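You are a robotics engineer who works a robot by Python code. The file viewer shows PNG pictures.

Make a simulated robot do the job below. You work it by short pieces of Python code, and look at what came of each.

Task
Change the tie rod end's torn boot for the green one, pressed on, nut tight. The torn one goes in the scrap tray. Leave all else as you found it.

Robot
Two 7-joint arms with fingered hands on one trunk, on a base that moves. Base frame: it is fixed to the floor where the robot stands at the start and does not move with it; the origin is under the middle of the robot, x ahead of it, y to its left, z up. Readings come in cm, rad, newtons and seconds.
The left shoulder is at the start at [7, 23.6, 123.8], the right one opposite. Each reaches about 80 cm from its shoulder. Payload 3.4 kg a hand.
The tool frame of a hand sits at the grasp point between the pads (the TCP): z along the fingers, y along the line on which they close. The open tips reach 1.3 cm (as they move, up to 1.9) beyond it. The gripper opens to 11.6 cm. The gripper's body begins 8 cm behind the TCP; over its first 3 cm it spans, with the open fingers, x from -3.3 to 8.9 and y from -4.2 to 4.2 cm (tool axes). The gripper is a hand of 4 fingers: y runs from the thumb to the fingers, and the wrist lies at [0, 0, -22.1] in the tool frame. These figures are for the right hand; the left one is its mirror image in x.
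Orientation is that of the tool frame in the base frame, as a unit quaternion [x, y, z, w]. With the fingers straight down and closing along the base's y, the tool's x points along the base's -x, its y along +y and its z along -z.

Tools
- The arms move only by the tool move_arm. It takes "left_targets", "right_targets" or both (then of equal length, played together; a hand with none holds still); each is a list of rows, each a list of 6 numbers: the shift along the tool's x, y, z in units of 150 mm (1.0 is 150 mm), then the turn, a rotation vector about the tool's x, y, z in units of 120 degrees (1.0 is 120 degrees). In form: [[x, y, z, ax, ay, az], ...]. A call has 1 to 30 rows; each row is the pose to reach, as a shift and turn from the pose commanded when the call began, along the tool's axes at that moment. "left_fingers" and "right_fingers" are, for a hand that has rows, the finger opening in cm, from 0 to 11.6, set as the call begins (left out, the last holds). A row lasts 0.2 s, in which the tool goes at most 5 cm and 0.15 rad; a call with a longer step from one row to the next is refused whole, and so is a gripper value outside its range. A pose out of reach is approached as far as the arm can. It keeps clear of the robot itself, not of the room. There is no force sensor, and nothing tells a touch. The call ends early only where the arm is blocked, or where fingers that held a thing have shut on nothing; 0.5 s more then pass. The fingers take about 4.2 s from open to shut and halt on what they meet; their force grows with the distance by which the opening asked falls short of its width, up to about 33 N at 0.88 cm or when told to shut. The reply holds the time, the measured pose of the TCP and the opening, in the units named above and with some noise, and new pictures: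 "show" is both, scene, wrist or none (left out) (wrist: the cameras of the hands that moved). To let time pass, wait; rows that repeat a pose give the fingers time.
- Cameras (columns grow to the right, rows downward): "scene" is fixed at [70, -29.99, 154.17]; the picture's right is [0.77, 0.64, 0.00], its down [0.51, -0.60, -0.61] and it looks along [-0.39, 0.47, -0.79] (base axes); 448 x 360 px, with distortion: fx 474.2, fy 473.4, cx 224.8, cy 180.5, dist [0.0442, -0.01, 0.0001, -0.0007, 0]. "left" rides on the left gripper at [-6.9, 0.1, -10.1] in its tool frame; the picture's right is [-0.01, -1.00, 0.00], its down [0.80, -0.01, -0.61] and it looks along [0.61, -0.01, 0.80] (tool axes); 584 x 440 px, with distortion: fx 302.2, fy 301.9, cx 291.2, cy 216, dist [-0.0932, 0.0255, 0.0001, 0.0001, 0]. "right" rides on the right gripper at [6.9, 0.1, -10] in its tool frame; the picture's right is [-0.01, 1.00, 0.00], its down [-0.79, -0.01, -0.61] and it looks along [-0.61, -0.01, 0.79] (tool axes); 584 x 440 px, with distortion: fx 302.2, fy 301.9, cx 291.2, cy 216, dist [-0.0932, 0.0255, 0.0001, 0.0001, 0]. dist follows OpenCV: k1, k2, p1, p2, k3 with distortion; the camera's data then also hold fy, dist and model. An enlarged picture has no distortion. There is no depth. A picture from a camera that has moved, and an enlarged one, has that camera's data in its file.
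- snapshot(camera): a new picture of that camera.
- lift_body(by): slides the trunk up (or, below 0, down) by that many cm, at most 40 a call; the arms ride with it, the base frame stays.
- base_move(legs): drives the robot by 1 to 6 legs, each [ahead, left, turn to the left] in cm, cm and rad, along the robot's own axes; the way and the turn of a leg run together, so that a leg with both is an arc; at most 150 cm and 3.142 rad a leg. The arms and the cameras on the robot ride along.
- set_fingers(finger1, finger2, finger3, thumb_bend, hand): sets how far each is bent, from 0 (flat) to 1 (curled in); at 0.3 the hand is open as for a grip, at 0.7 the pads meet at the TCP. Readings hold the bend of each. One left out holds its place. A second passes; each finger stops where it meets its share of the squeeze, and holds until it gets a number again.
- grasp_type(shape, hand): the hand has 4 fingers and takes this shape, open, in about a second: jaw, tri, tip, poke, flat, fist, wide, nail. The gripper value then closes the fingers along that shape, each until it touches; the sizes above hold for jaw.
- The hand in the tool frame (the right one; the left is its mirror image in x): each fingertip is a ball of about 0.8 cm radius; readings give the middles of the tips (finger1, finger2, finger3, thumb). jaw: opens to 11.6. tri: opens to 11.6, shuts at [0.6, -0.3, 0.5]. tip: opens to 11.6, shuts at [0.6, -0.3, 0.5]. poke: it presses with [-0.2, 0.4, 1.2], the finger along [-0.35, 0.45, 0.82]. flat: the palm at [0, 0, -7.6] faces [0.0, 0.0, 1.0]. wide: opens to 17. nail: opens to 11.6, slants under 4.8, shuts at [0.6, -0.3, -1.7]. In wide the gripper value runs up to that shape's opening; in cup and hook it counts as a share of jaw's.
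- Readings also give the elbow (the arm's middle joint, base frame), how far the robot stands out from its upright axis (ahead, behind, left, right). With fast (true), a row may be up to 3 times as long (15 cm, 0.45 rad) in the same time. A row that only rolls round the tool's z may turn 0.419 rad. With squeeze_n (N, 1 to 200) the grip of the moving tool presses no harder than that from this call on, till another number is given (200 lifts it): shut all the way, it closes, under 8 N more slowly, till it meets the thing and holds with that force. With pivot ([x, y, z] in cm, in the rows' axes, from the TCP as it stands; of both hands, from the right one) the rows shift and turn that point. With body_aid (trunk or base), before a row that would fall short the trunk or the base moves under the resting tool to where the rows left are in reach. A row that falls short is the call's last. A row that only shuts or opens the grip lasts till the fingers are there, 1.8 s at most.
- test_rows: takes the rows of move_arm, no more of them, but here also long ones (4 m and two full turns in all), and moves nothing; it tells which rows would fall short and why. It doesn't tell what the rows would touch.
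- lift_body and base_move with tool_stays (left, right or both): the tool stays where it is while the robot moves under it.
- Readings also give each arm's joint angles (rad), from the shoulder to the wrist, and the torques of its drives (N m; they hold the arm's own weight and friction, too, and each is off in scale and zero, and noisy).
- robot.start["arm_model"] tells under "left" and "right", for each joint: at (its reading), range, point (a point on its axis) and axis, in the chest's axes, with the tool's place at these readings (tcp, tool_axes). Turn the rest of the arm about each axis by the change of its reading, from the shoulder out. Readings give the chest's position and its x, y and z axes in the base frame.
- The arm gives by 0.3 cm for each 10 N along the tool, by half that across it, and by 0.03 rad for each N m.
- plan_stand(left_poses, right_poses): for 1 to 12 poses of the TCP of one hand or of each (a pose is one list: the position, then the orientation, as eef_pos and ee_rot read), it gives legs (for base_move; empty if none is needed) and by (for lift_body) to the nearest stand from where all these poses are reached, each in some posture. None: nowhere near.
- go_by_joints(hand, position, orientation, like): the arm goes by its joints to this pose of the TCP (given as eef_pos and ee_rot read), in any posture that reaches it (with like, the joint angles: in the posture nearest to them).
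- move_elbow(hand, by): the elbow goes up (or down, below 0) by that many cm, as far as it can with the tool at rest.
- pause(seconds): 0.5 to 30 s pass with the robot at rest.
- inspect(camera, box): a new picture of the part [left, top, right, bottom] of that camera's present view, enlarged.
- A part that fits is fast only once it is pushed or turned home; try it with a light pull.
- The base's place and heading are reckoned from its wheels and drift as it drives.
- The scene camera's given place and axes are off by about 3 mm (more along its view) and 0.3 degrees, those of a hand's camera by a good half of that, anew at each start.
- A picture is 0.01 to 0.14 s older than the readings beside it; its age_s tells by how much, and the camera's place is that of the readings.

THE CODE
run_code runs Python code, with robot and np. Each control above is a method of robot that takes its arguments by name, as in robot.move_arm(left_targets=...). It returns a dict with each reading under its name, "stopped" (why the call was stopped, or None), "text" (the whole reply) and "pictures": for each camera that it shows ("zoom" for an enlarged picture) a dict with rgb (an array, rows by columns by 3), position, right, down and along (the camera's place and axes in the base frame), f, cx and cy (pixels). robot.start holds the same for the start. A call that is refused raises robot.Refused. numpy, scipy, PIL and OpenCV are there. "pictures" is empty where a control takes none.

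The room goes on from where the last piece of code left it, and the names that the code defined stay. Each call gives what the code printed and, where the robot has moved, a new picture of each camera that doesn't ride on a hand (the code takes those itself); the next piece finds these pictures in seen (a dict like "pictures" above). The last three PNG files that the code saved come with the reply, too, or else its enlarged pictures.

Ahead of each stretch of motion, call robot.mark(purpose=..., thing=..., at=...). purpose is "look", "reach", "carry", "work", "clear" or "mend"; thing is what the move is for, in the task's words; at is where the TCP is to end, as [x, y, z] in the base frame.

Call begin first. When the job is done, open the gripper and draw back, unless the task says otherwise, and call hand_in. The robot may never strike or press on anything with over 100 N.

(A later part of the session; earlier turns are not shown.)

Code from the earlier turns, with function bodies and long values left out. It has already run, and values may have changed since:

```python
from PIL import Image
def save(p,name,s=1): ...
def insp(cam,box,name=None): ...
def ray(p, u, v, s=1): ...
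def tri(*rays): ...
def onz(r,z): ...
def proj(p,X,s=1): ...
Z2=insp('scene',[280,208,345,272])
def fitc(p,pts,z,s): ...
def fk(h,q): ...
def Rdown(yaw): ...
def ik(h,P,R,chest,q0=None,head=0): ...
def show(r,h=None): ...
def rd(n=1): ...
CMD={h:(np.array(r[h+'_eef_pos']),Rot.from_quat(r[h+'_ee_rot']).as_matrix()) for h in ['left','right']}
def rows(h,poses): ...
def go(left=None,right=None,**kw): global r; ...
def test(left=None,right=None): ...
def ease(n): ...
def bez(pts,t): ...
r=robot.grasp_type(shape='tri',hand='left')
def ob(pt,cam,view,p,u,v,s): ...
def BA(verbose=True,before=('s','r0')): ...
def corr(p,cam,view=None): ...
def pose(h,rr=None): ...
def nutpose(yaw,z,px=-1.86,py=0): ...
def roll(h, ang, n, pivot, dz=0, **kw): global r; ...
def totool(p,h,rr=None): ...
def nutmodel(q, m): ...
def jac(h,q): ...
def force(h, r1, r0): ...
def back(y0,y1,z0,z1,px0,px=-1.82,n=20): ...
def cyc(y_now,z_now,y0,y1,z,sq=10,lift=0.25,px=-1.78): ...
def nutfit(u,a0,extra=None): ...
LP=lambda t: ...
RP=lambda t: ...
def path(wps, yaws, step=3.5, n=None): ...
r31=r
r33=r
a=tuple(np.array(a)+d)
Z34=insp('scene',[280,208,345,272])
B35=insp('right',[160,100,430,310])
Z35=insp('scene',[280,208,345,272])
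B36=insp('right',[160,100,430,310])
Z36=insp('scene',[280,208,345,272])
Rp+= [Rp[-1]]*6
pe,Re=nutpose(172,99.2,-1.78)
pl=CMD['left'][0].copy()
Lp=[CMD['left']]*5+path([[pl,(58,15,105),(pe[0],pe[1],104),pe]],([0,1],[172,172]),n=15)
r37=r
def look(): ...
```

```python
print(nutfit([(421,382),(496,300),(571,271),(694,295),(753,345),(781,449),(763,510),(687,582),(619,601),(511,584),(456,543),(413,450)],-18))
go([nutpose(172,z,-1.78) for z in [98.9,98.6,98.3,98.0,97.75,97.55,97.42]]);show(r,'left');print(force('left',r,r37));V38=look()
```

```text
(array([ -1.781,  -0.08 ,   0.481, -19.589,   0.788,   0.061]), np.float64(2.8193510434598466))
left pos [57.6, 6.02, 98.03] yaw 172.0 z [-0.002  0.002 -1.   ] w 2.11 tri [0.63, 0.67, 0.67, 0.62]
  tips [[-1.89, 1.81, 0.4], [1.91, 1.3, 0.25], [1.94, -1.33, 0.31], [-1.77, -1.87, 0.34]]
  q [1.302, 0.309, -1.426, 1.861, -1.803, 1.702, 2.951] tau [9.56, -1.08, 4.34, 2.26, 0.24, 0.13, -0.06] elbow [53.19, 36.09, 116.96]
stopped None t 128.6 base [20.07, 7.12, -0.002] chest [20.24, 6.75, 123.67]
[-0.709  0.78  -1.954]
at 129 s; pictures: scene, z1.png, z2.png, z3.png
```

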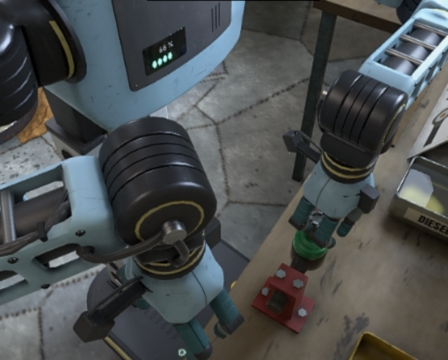

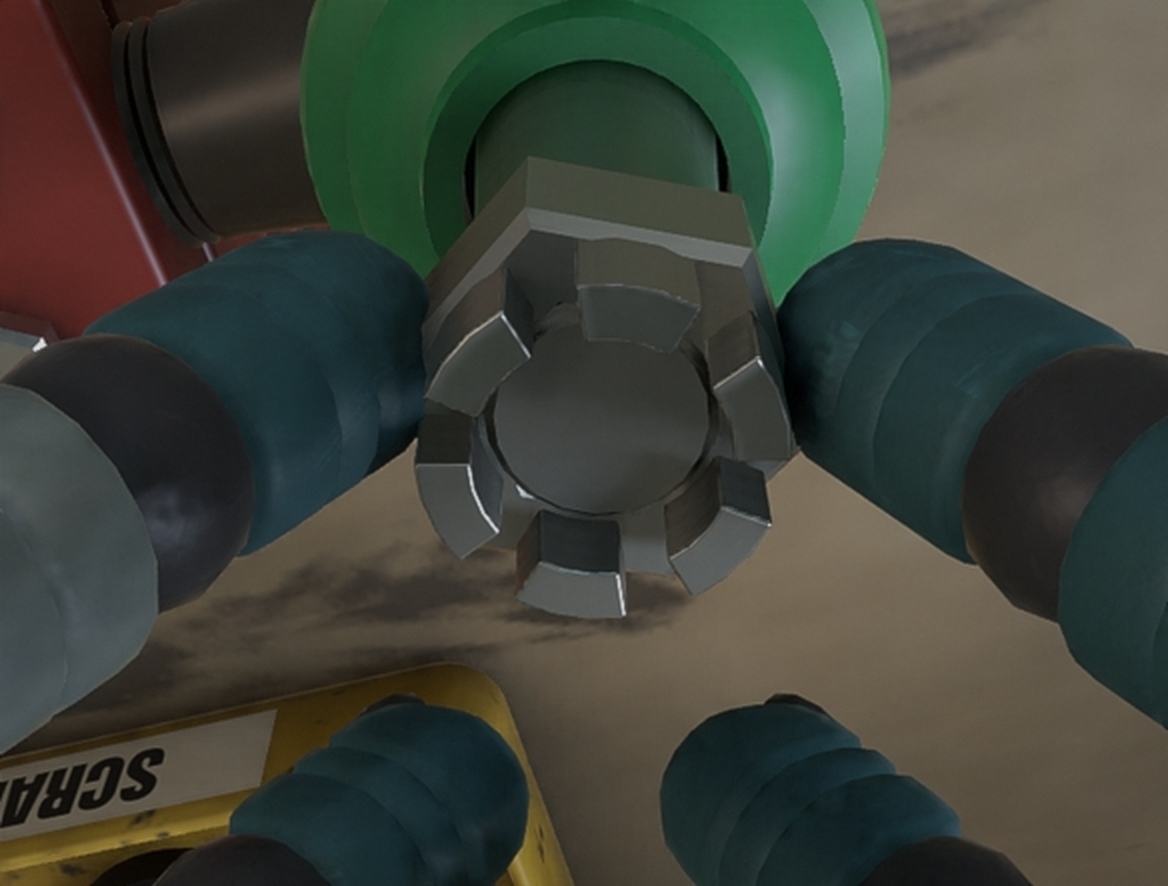

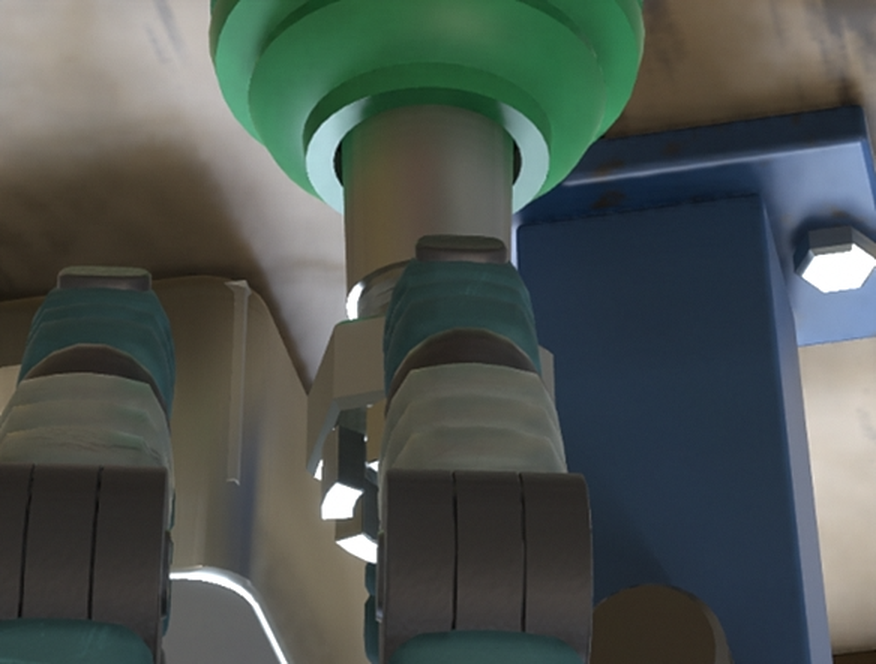

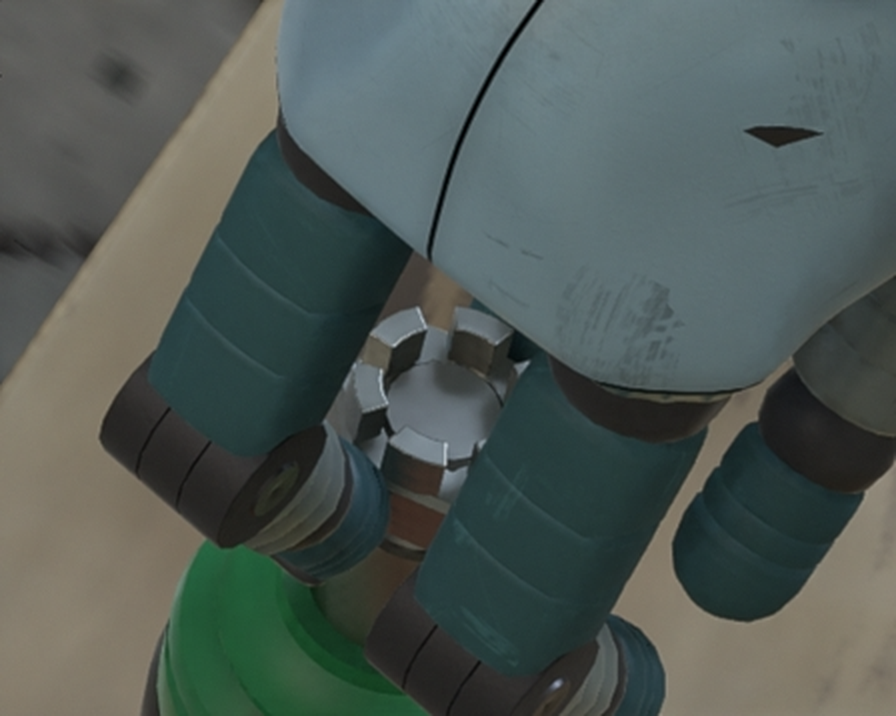

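```python
robot.mark(purpose='work',thing='nut: screw it on',at=list(map(float,nutpose(-168,97.22,-1.79)[0])))
ps=[nutpose(172-340*t,97.40-0.18*t,-1.78) for t in ease(26)]
print(test(ps))
go(ps,fast=True,squeeze_n=10);show(r,'left');V39=look()
```

```text
every row is in reach
left fingertips at the last pose, as now bent (base frame): [[56.2, 4.5, 97.3], [59.8, 5.8, 97.4], [59.3, 8.3, 97.4], [55.5, 8.1, 97.3]]
left pos [57.68, 6.67, 97.77] yaw -168.2 z [-0.006 -0.001 -1.   ] w 1.74 tri [0.63, 0.72, 0.72, 0.63]
  tips [[-1.89, 1.81, 0.4], [1.84, 0.59, -0.03], [1.86, -0.58, 0.02], [-1.91, -1.66, 0.43]]
  q [1.517, 0.342, -1.632, 1.876, -1.639, 1.51, -2.964] tau [9.86, -1.83, 4.71, 2.33, 0.79, 0.0, -0.14] elbow [53.87, 37.19, 121.87]
stopped None t 134.4 base [20.07, 7.12, -0.002] chest [20.37, 6.98, 123.74]
at 134 s; pictures: scene, z1.png, z2.png, z3.png
```

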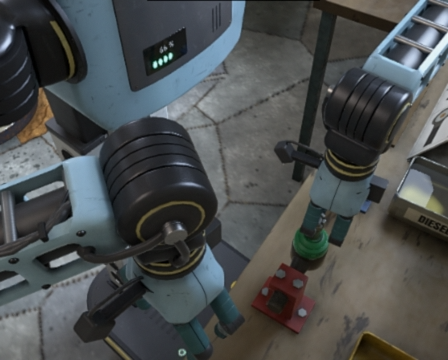

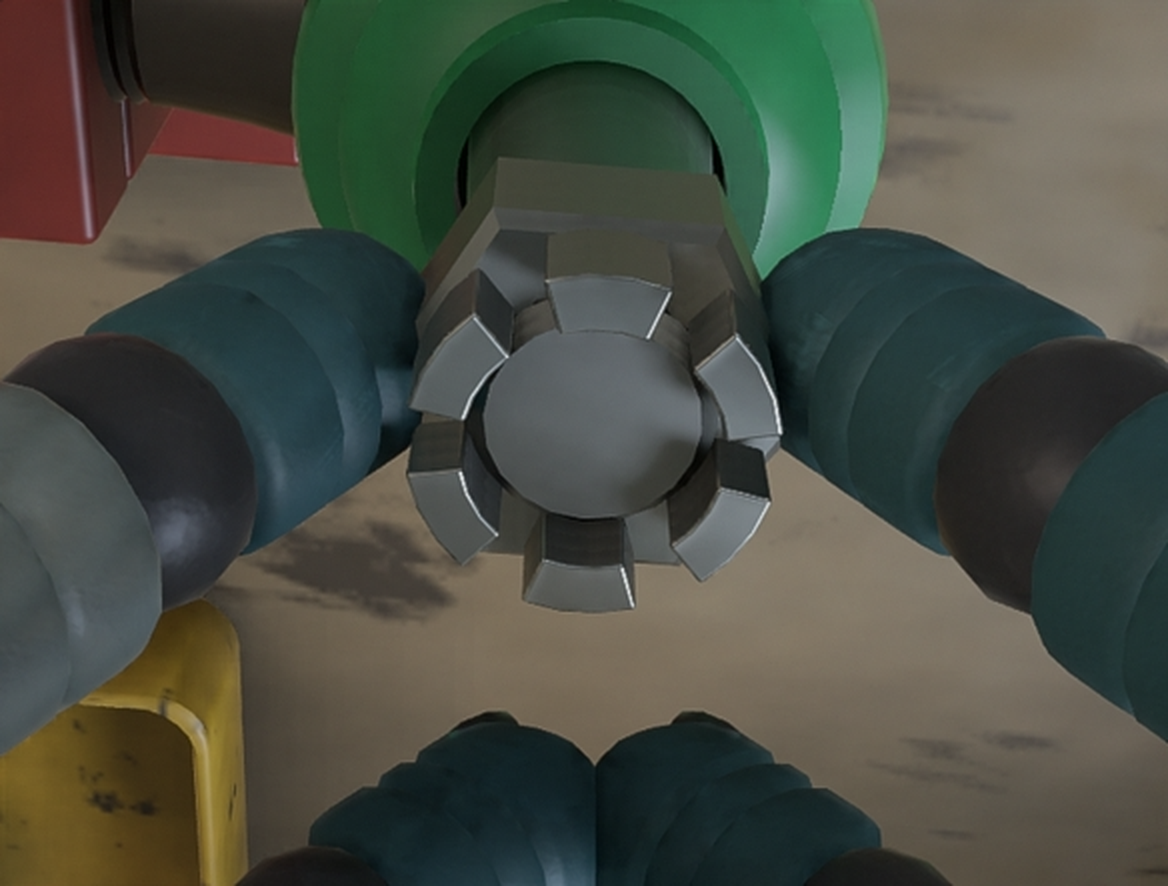

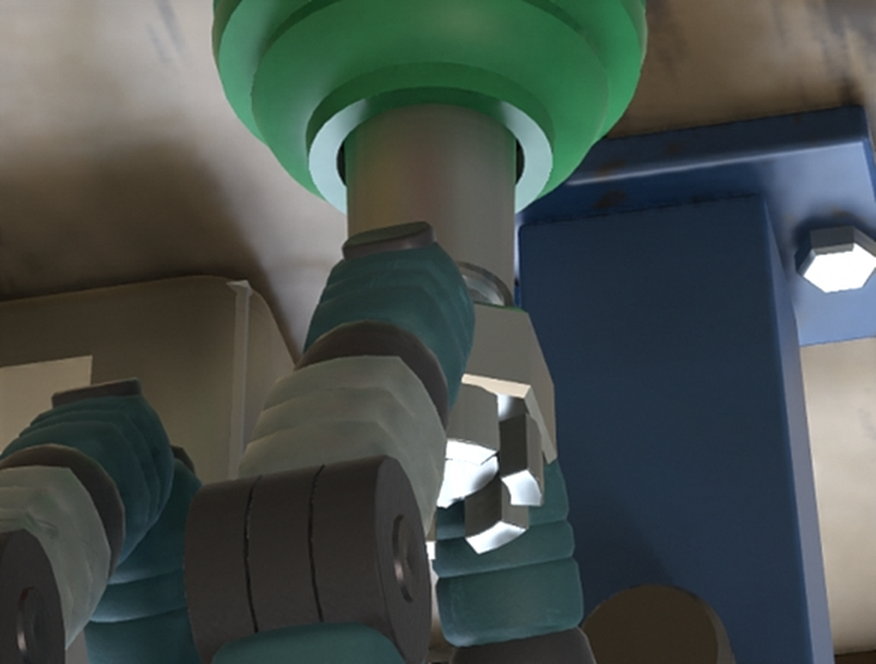

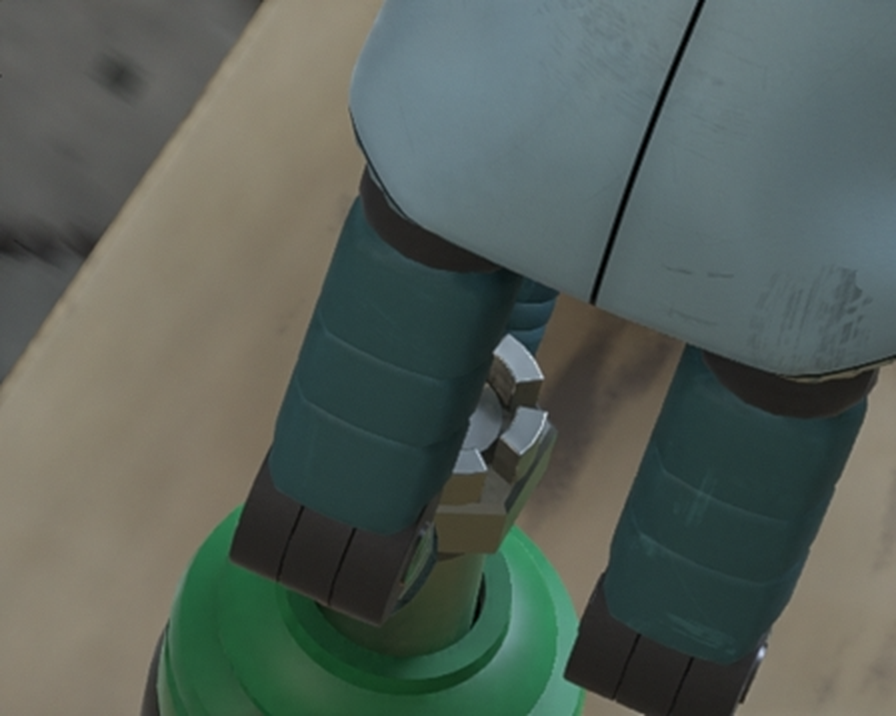

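```python
def cyc_on(y_now,z_now,y0,y1,z,sq=10,px=-1.79,turn=True):
    go([nutpose(y_now,z_now,px)],left_fingers=3.8)
    n=int(np.ceil(abs(y0-y_now)/17))
    go([nutpose(y_now+(y0-y_now)*t,z_now+(z-z_now)*t,px) for t in ease(n)],fast=True)
    assert r['stopped'] is None
    a=insp('left',[190,95,390,245])
    if not turn: return a
    go([CMD['left']],left_fingers=1.2,squeeze_n=sq)
    dz=0.15*(y1-y0)/360
    go([nutpose(y0+(y1-y0)*t,z+dz*t,px) for t in ease(24)],fast=True)
    assert r['stopped'] is None
    print(r['left_eef_pos'],r['left_joint torques'],r['left_fingertips'],r['clock'])
    b=insp('left',[190,95,390,245])
    return np.hstack([a['rgb'][20:330,140:450],b['rgb'][20:330,140:450]])
ims=[]
zn=97.28
for z in [97.38,97.24,97.10]:
    ims.append(cyc_on(-168,zn,172,-168,z));zn=z-0.14
V40=look();Image.fromarray(np.vstack(ims)).resize((930,1395),Image.LANCZOS).save('z3.png')
```

```text
[57.66, 6.69, 97.8] [11.81, -0.79, 5.67, 1.31, 0.07, 0.2, -0.15] [[-1.85, 1.97, 0.52], [1.82, 0.78, 0.13], [1.94, -0.64, 0.08], [-1.78, -1.71, 0.43]] 146.5
[57.42, 6.63, 97.53] [12.11, -0.56, 5.47, 0.48, -0.52, 0.11, -0.11] [[-2.01, 1.85, 0.48], [1.88, 0.57, 0.0], [1.81, -0.71, 0.03], [-1.81, -1.84, 0.36]] 158.8
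[57.75, 6.72, 97.44] [11.01, -2.03, 5.81, 2.1, 0.62, -0.25, -0.12] [[-1.86, 1.8, 0.49], [1.91, 0.65, 0.1], [1.84, -0.63, 0.05], [-1.93, -1.73, 0.41]] 171.4
at 171 s; pictures: scene, z1.png, z2.png, z3.png
```

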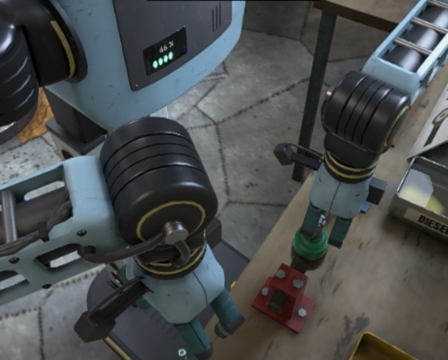

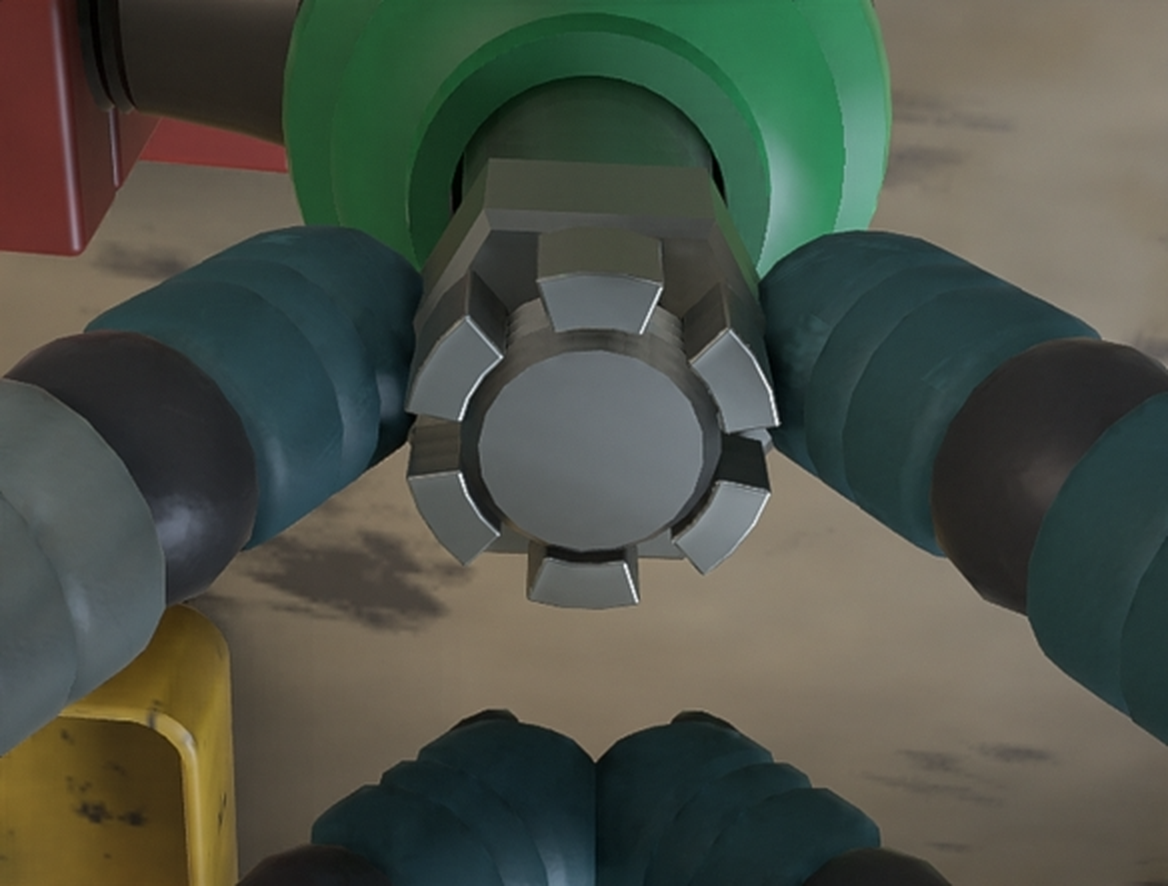

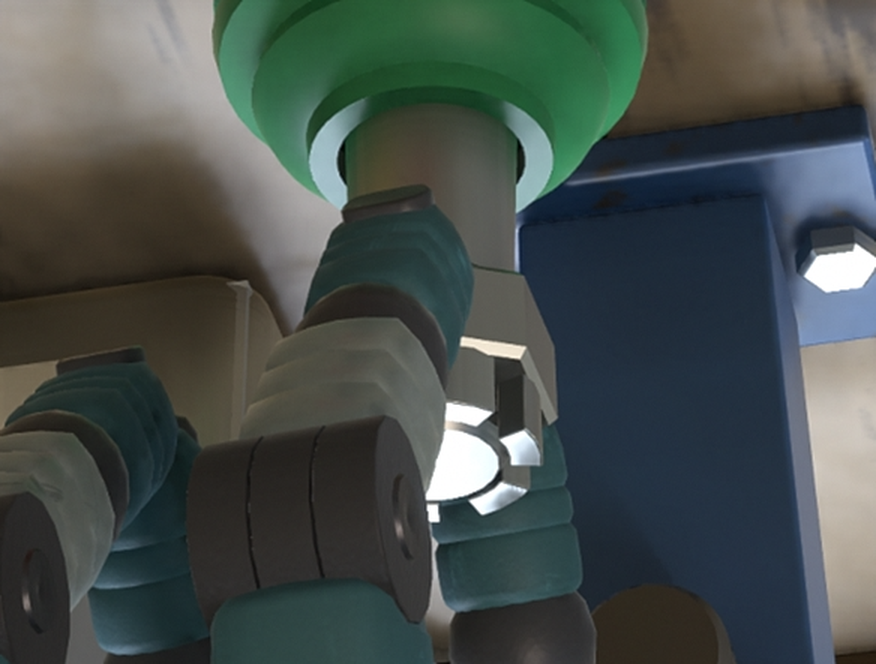

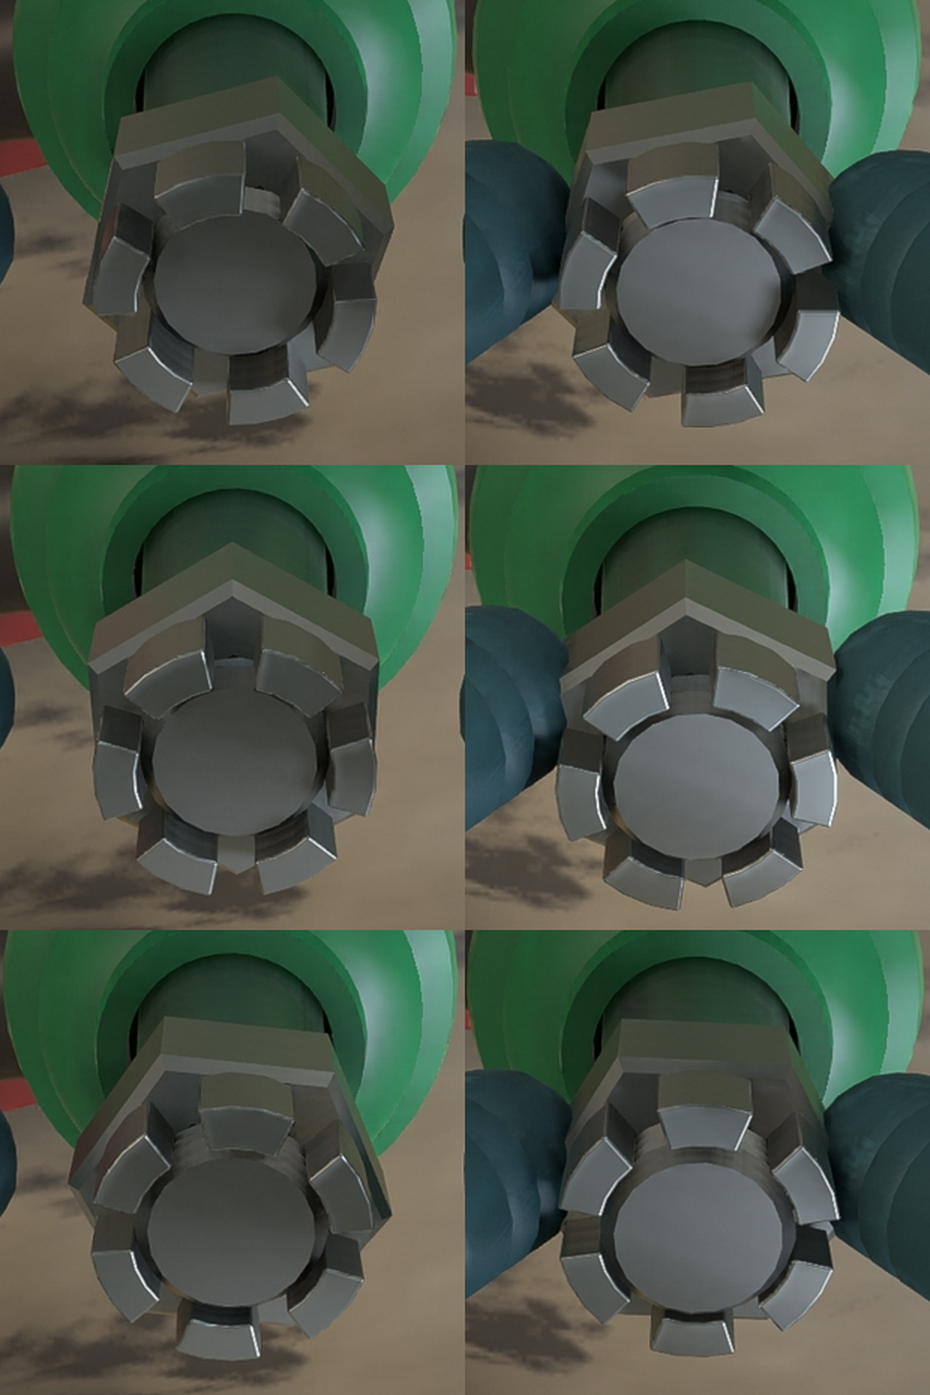

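```python
im=cyc_on(-168,96.96,172,-168,96.97)
V41=look();Image.fromarray(im).resize((930,465),Image.LANCZOS).save('z3.png');r41=r
```

```text
[57.61, 6.59, 97.26] [10.52, -0.45, 4.79, 0.88, -0.11, 0.31, -0.16] [[-1.88, 1.76, 0.39], [1.89, 1.0, 0.18], [1.9, -0.89, 0.22], [-1.9, -1.78, 0.48]] 183.7
at 184 s; pictures: scene, z1.png, z2.png, z3.png
```

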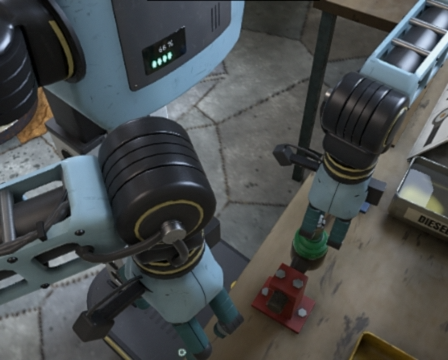

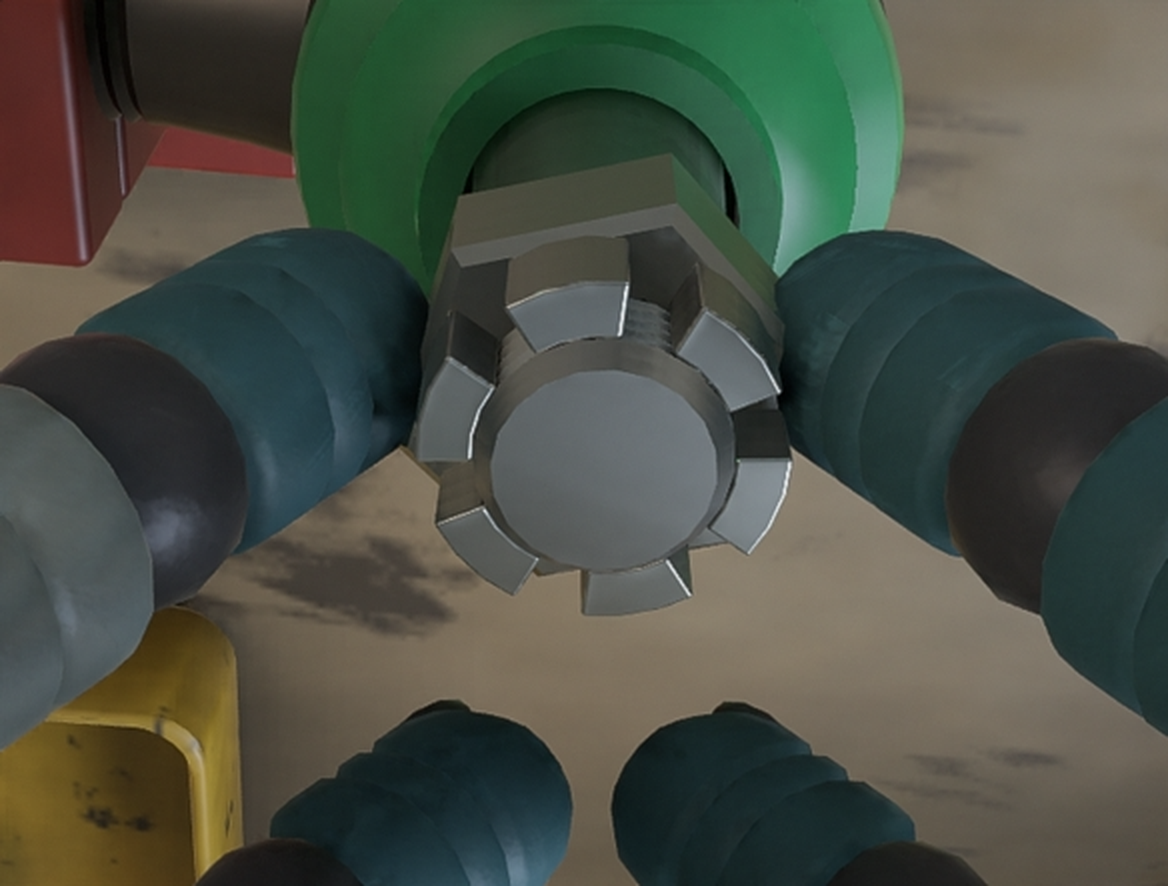

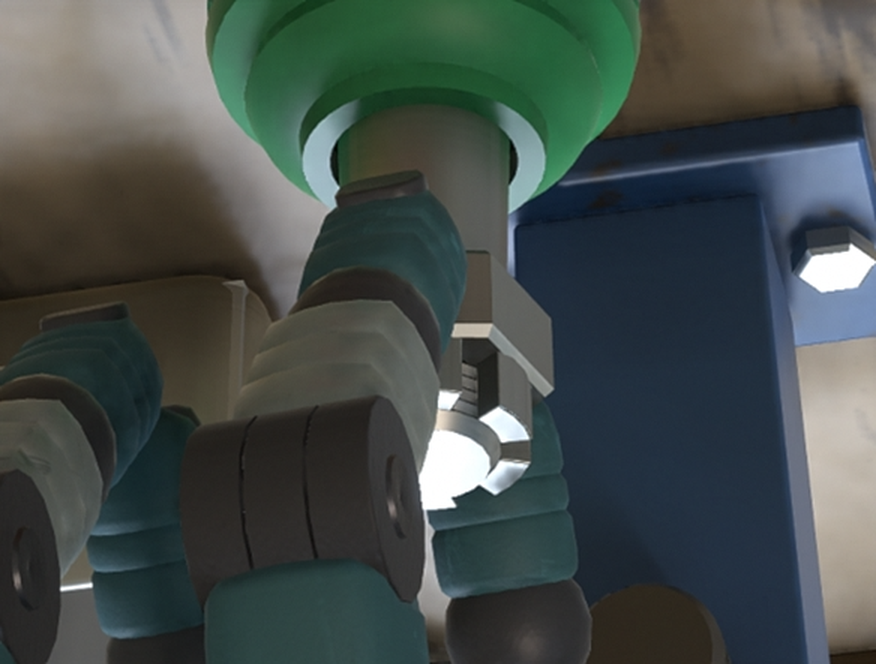

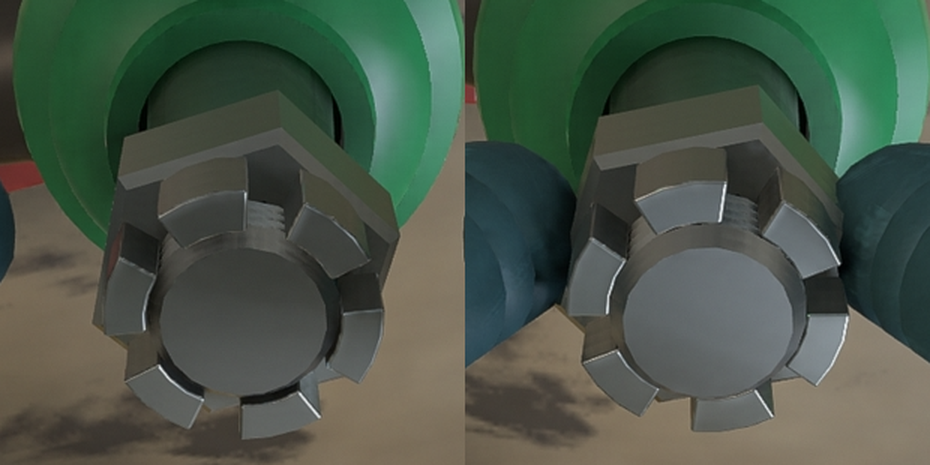

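```python
robot.mark(purpose='work',thing='nut: tighten',at=list(map(float,nutpose(-134,96.8,-1.8)[0])))
a0=cyc_on(-168,96.83,-4,-168,96.88,px=-1.83,turn=False);r42=r
go([CMD['left']],left_fingers=1.2,squeeze_n=22);print(r['left_joint torques'],r['left_fingertips'])
a1=insp('left',[190,95,390,245])
go([nutpose(-4-75*t,96.85-0.05*t,-1.83) for t in np.arange(1,10)/9]);show(r,'left')
V43=look();Image.fromarray(np.hstack([a0['rgb'],a1['rgb']])).save('z3.png')
```

```text
[12.42, 0.31, 6.57, 0.47, -0.82, 0.29, -0.04] [[-1.92, 1.7, 0.38], [1.94, 0.54, -0.15], [1.85, -0.57, -0.08], [-1.89, -1.72, 0.36]]
left pos [55.63, 8.46, 97.25] yaw -78.8 z [-0.002  0.01  -1.   ] w 2.07 tri [0.64, 0.73, 0.73, 0.63]
  tips [[-1.92, 1.7, 0.38], [1.94, 0.54, -0.15], [1.84, -0.56, -0.05], [-1.89, -1.72, 0.36]]
  q [1.491, 0.4, -1.637, 1.988, -1.677, 1.524, -1.351] tau [11.66, -4.01, 8.27, 2.3, -0.03, -2.24, -0.17] elbow [53.46, 38.5, 121.48]
stopped None t 191.3 base [20.08, 7.13, -0.002] chest [20.3, 7.11, 123.86]
at 191 s; pictures: scene, z1.png, z2.png, z3.png
```

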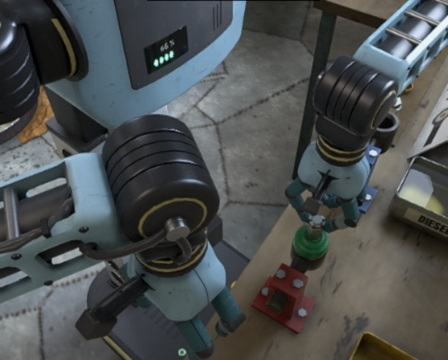

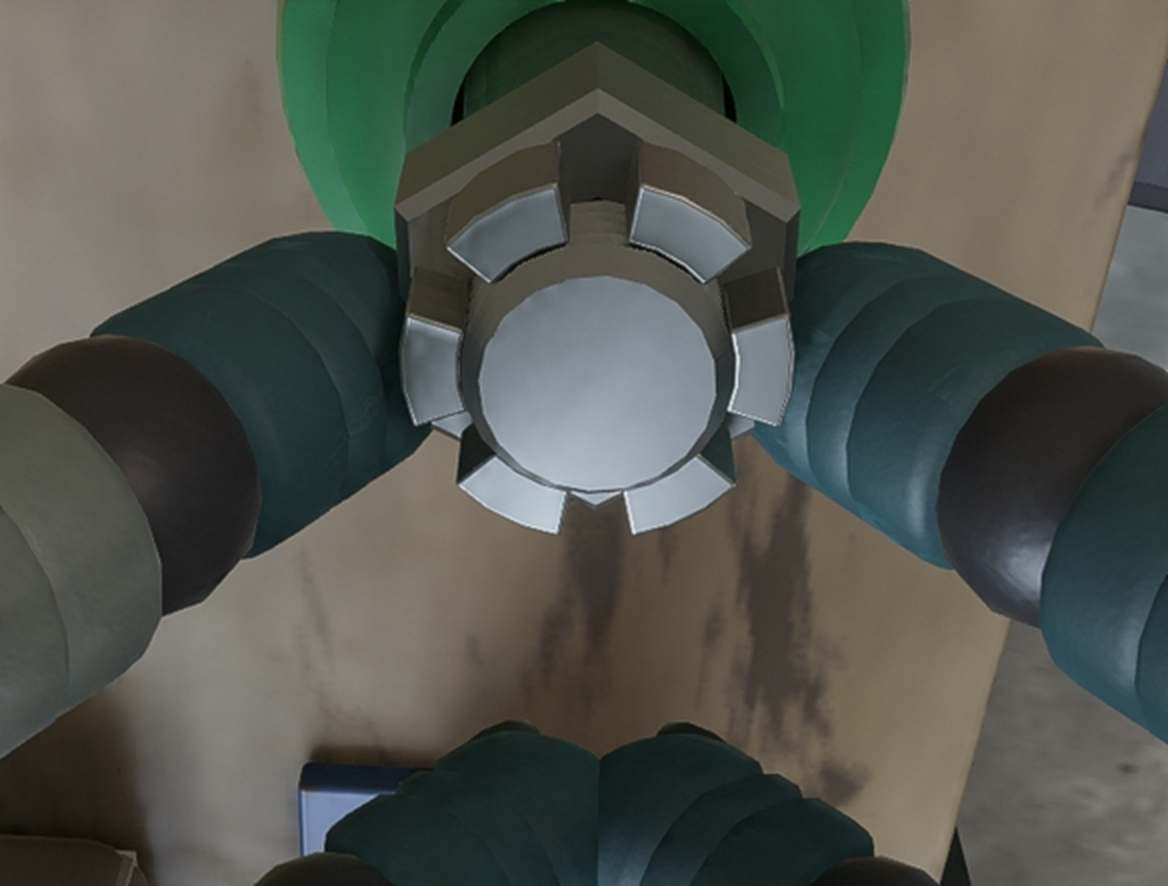

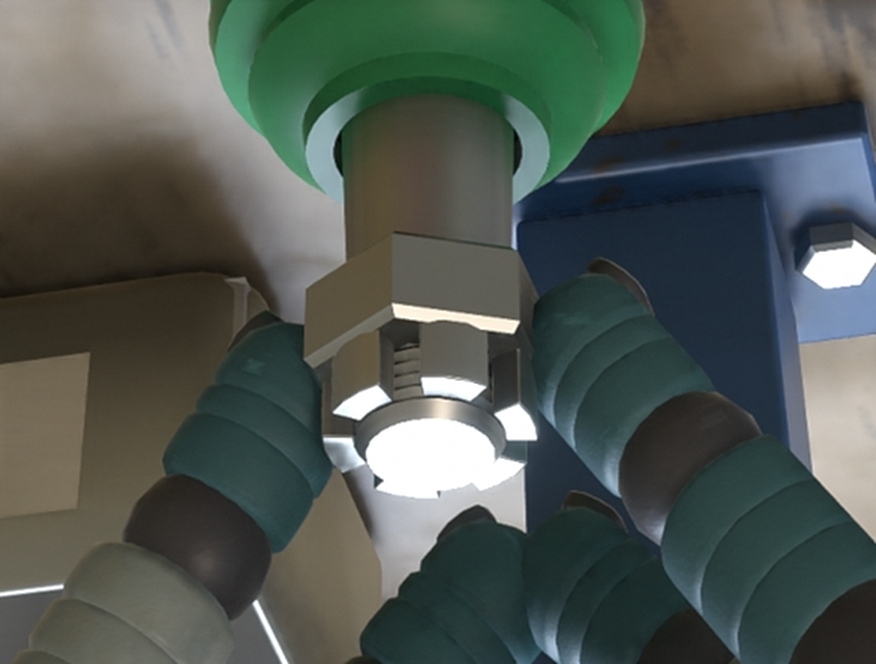

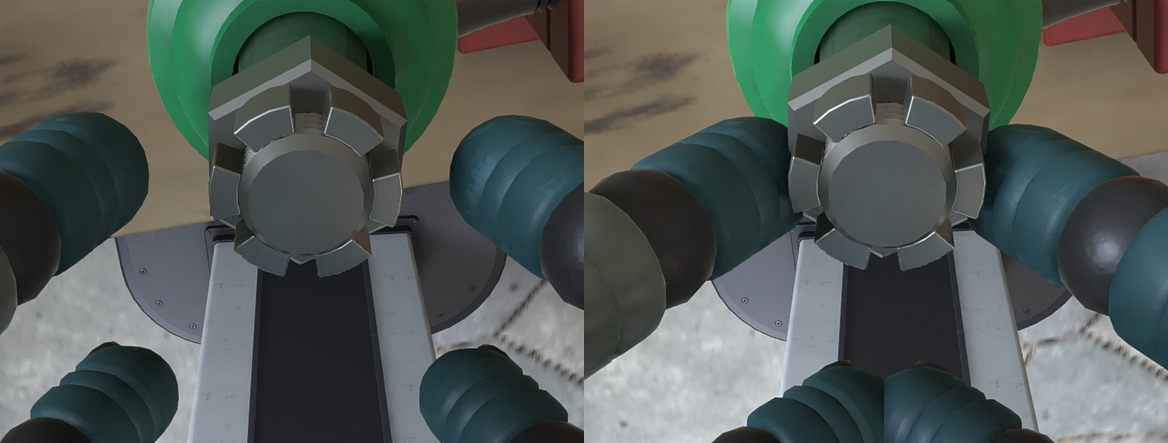

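```python
go([nutpose(-79-40*t,96.80-0.02*t,-1.80) for t in np.arange(1,7)/6]);show(r,'left')
V44=look()
```

```text
left pos [57.06, 8.5, 97.14] yaw -118.0 z [ 0.006  0.006 -1.   ] w 2.03 tri [0.64, 0.73, 0.73, 0.63]
  tips [[-1.92, 1.7, 0.38], [1.94, 0.54, -0.15], [1.84, -0.56, -0.05], [-1.93, -1.58, 0.32]]
  q [1.51, 0.394, -1.648, 1.946, -1.67, 1.504, -2.072] tau [9.21, -7.26, 7.75, 5.63, 2.18, -2.81, -0.41] elbow [53.34, 38.26, 122.1]
stopped None t 193.2 base [20.08, 7.13, -0.002] chest [20.44, 7.18, 123.98]
at 193 s; pictures: scene, z1.png, z2.png, z3.png
```

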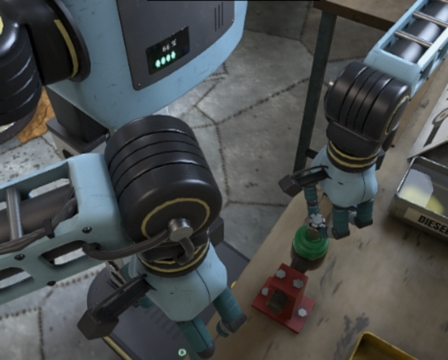

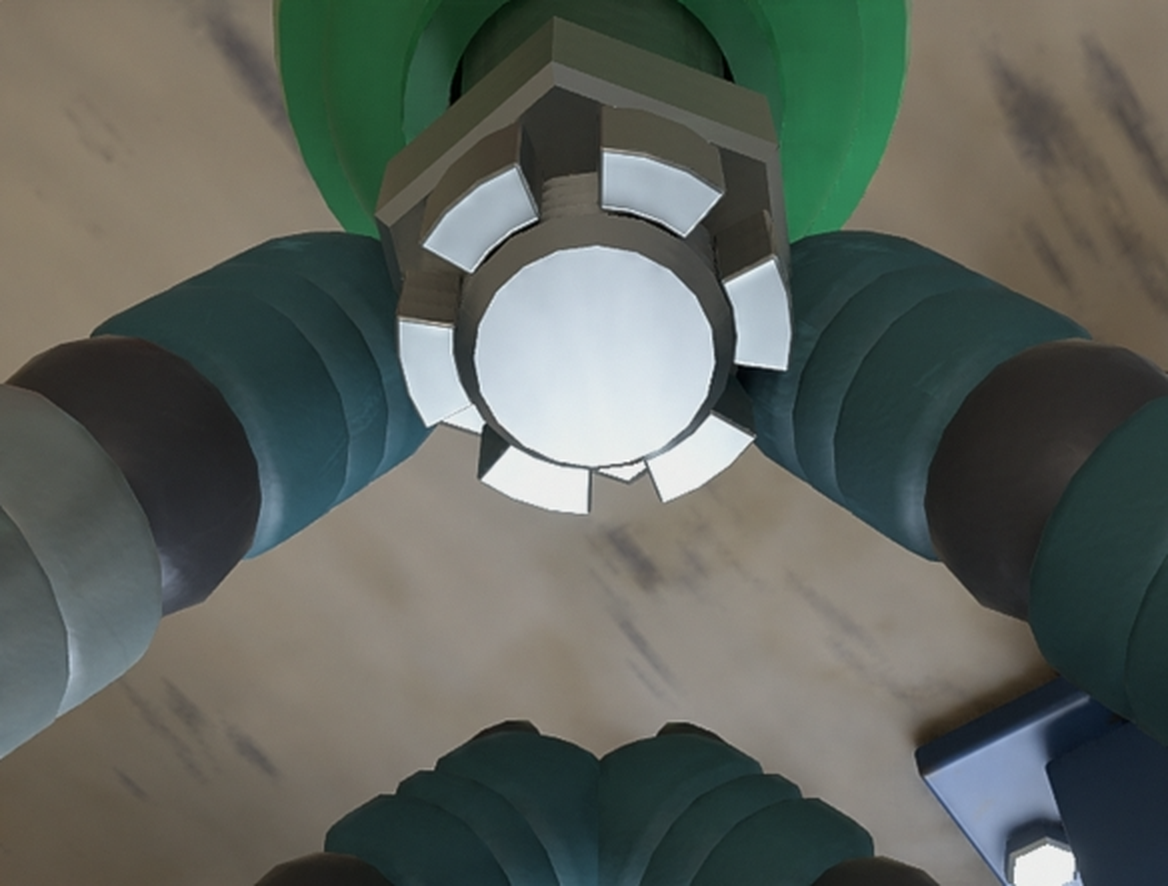

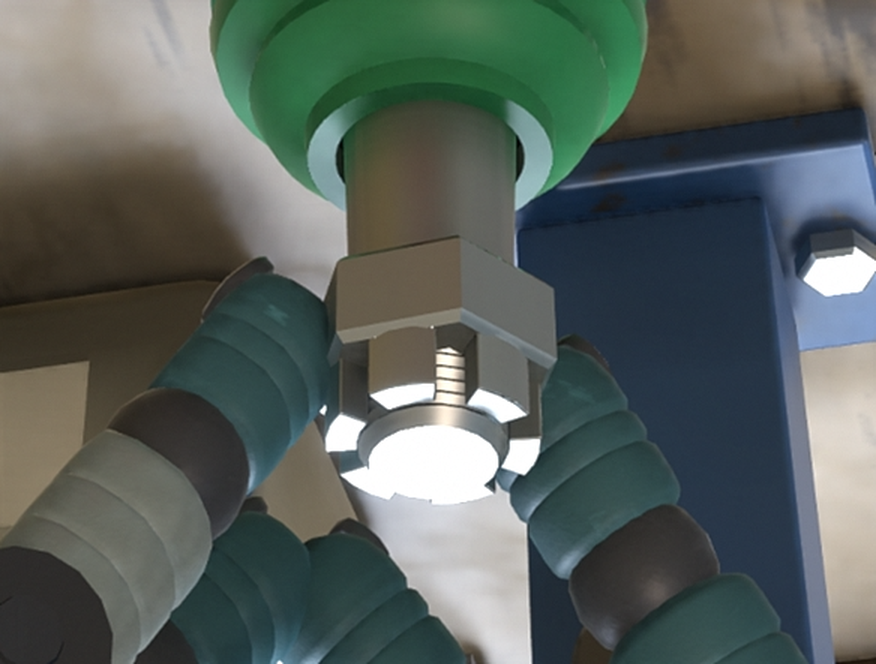

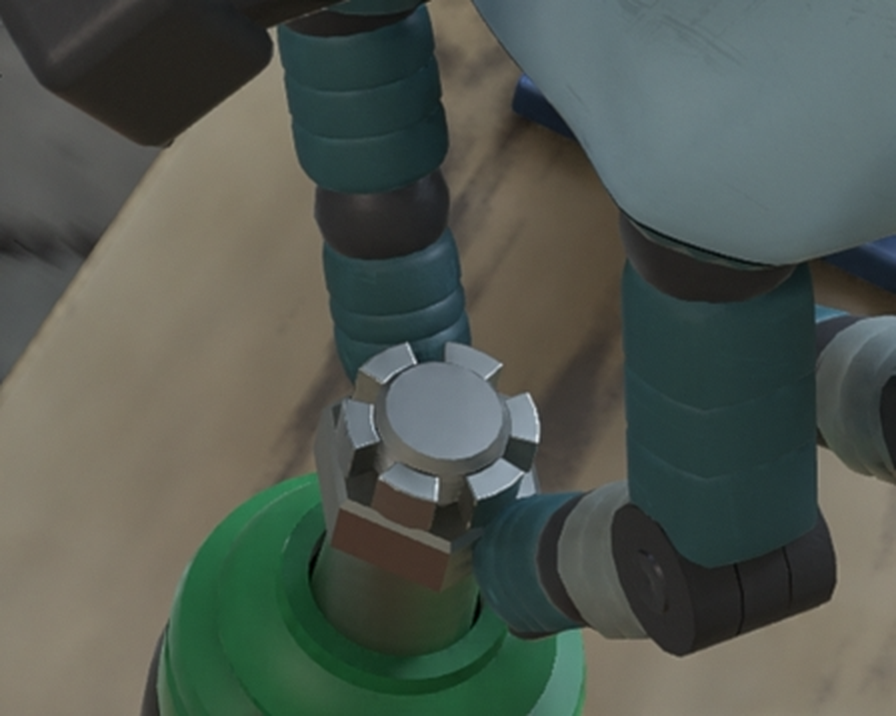

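```python
go([nutpose(-119-18*t,96.78,-1.80+0.05*t) for t in np.arange(1,5)/4]);show(r,'left')
V45=look()
Z45=insp('scene',[280,208,345,272])
Image.fromarray(np.hstack([Z2['rgb'][15:170,170:320],Z45['rgb'][15:170,170:320]])).resize((1200,620),Image.LANCZOS).save('z2.png')
```

```text
left pos [57.54, 7.74, 97.2] yaw -136.3 z [ 0.001  0.003 -1.   ] w 1.99 tri [0.64, 0.73, 0.73, 0.63]
  tips [[-1.88, 1.76, 0.4], [1.94, 0.54, -0.15], [1.84, -0.56, -0.05], [-1.93, -1.61, 0.43]]
  q [1.515, 0.375, -1.651, 1.916, -1.662, 1.497, -2.4] tau [8.01, -5.79, 6.22, 4.9, 2.37, -1.68, -0.17] elbow [53.63, 37.7, 122.06]
stopped None t 194.6 base [20.07, 7.11, -0.002] chest [20.5, 7.14, 123.8]
at 195 s; pictures: scene, z1.png, z3.png, z2.png
```

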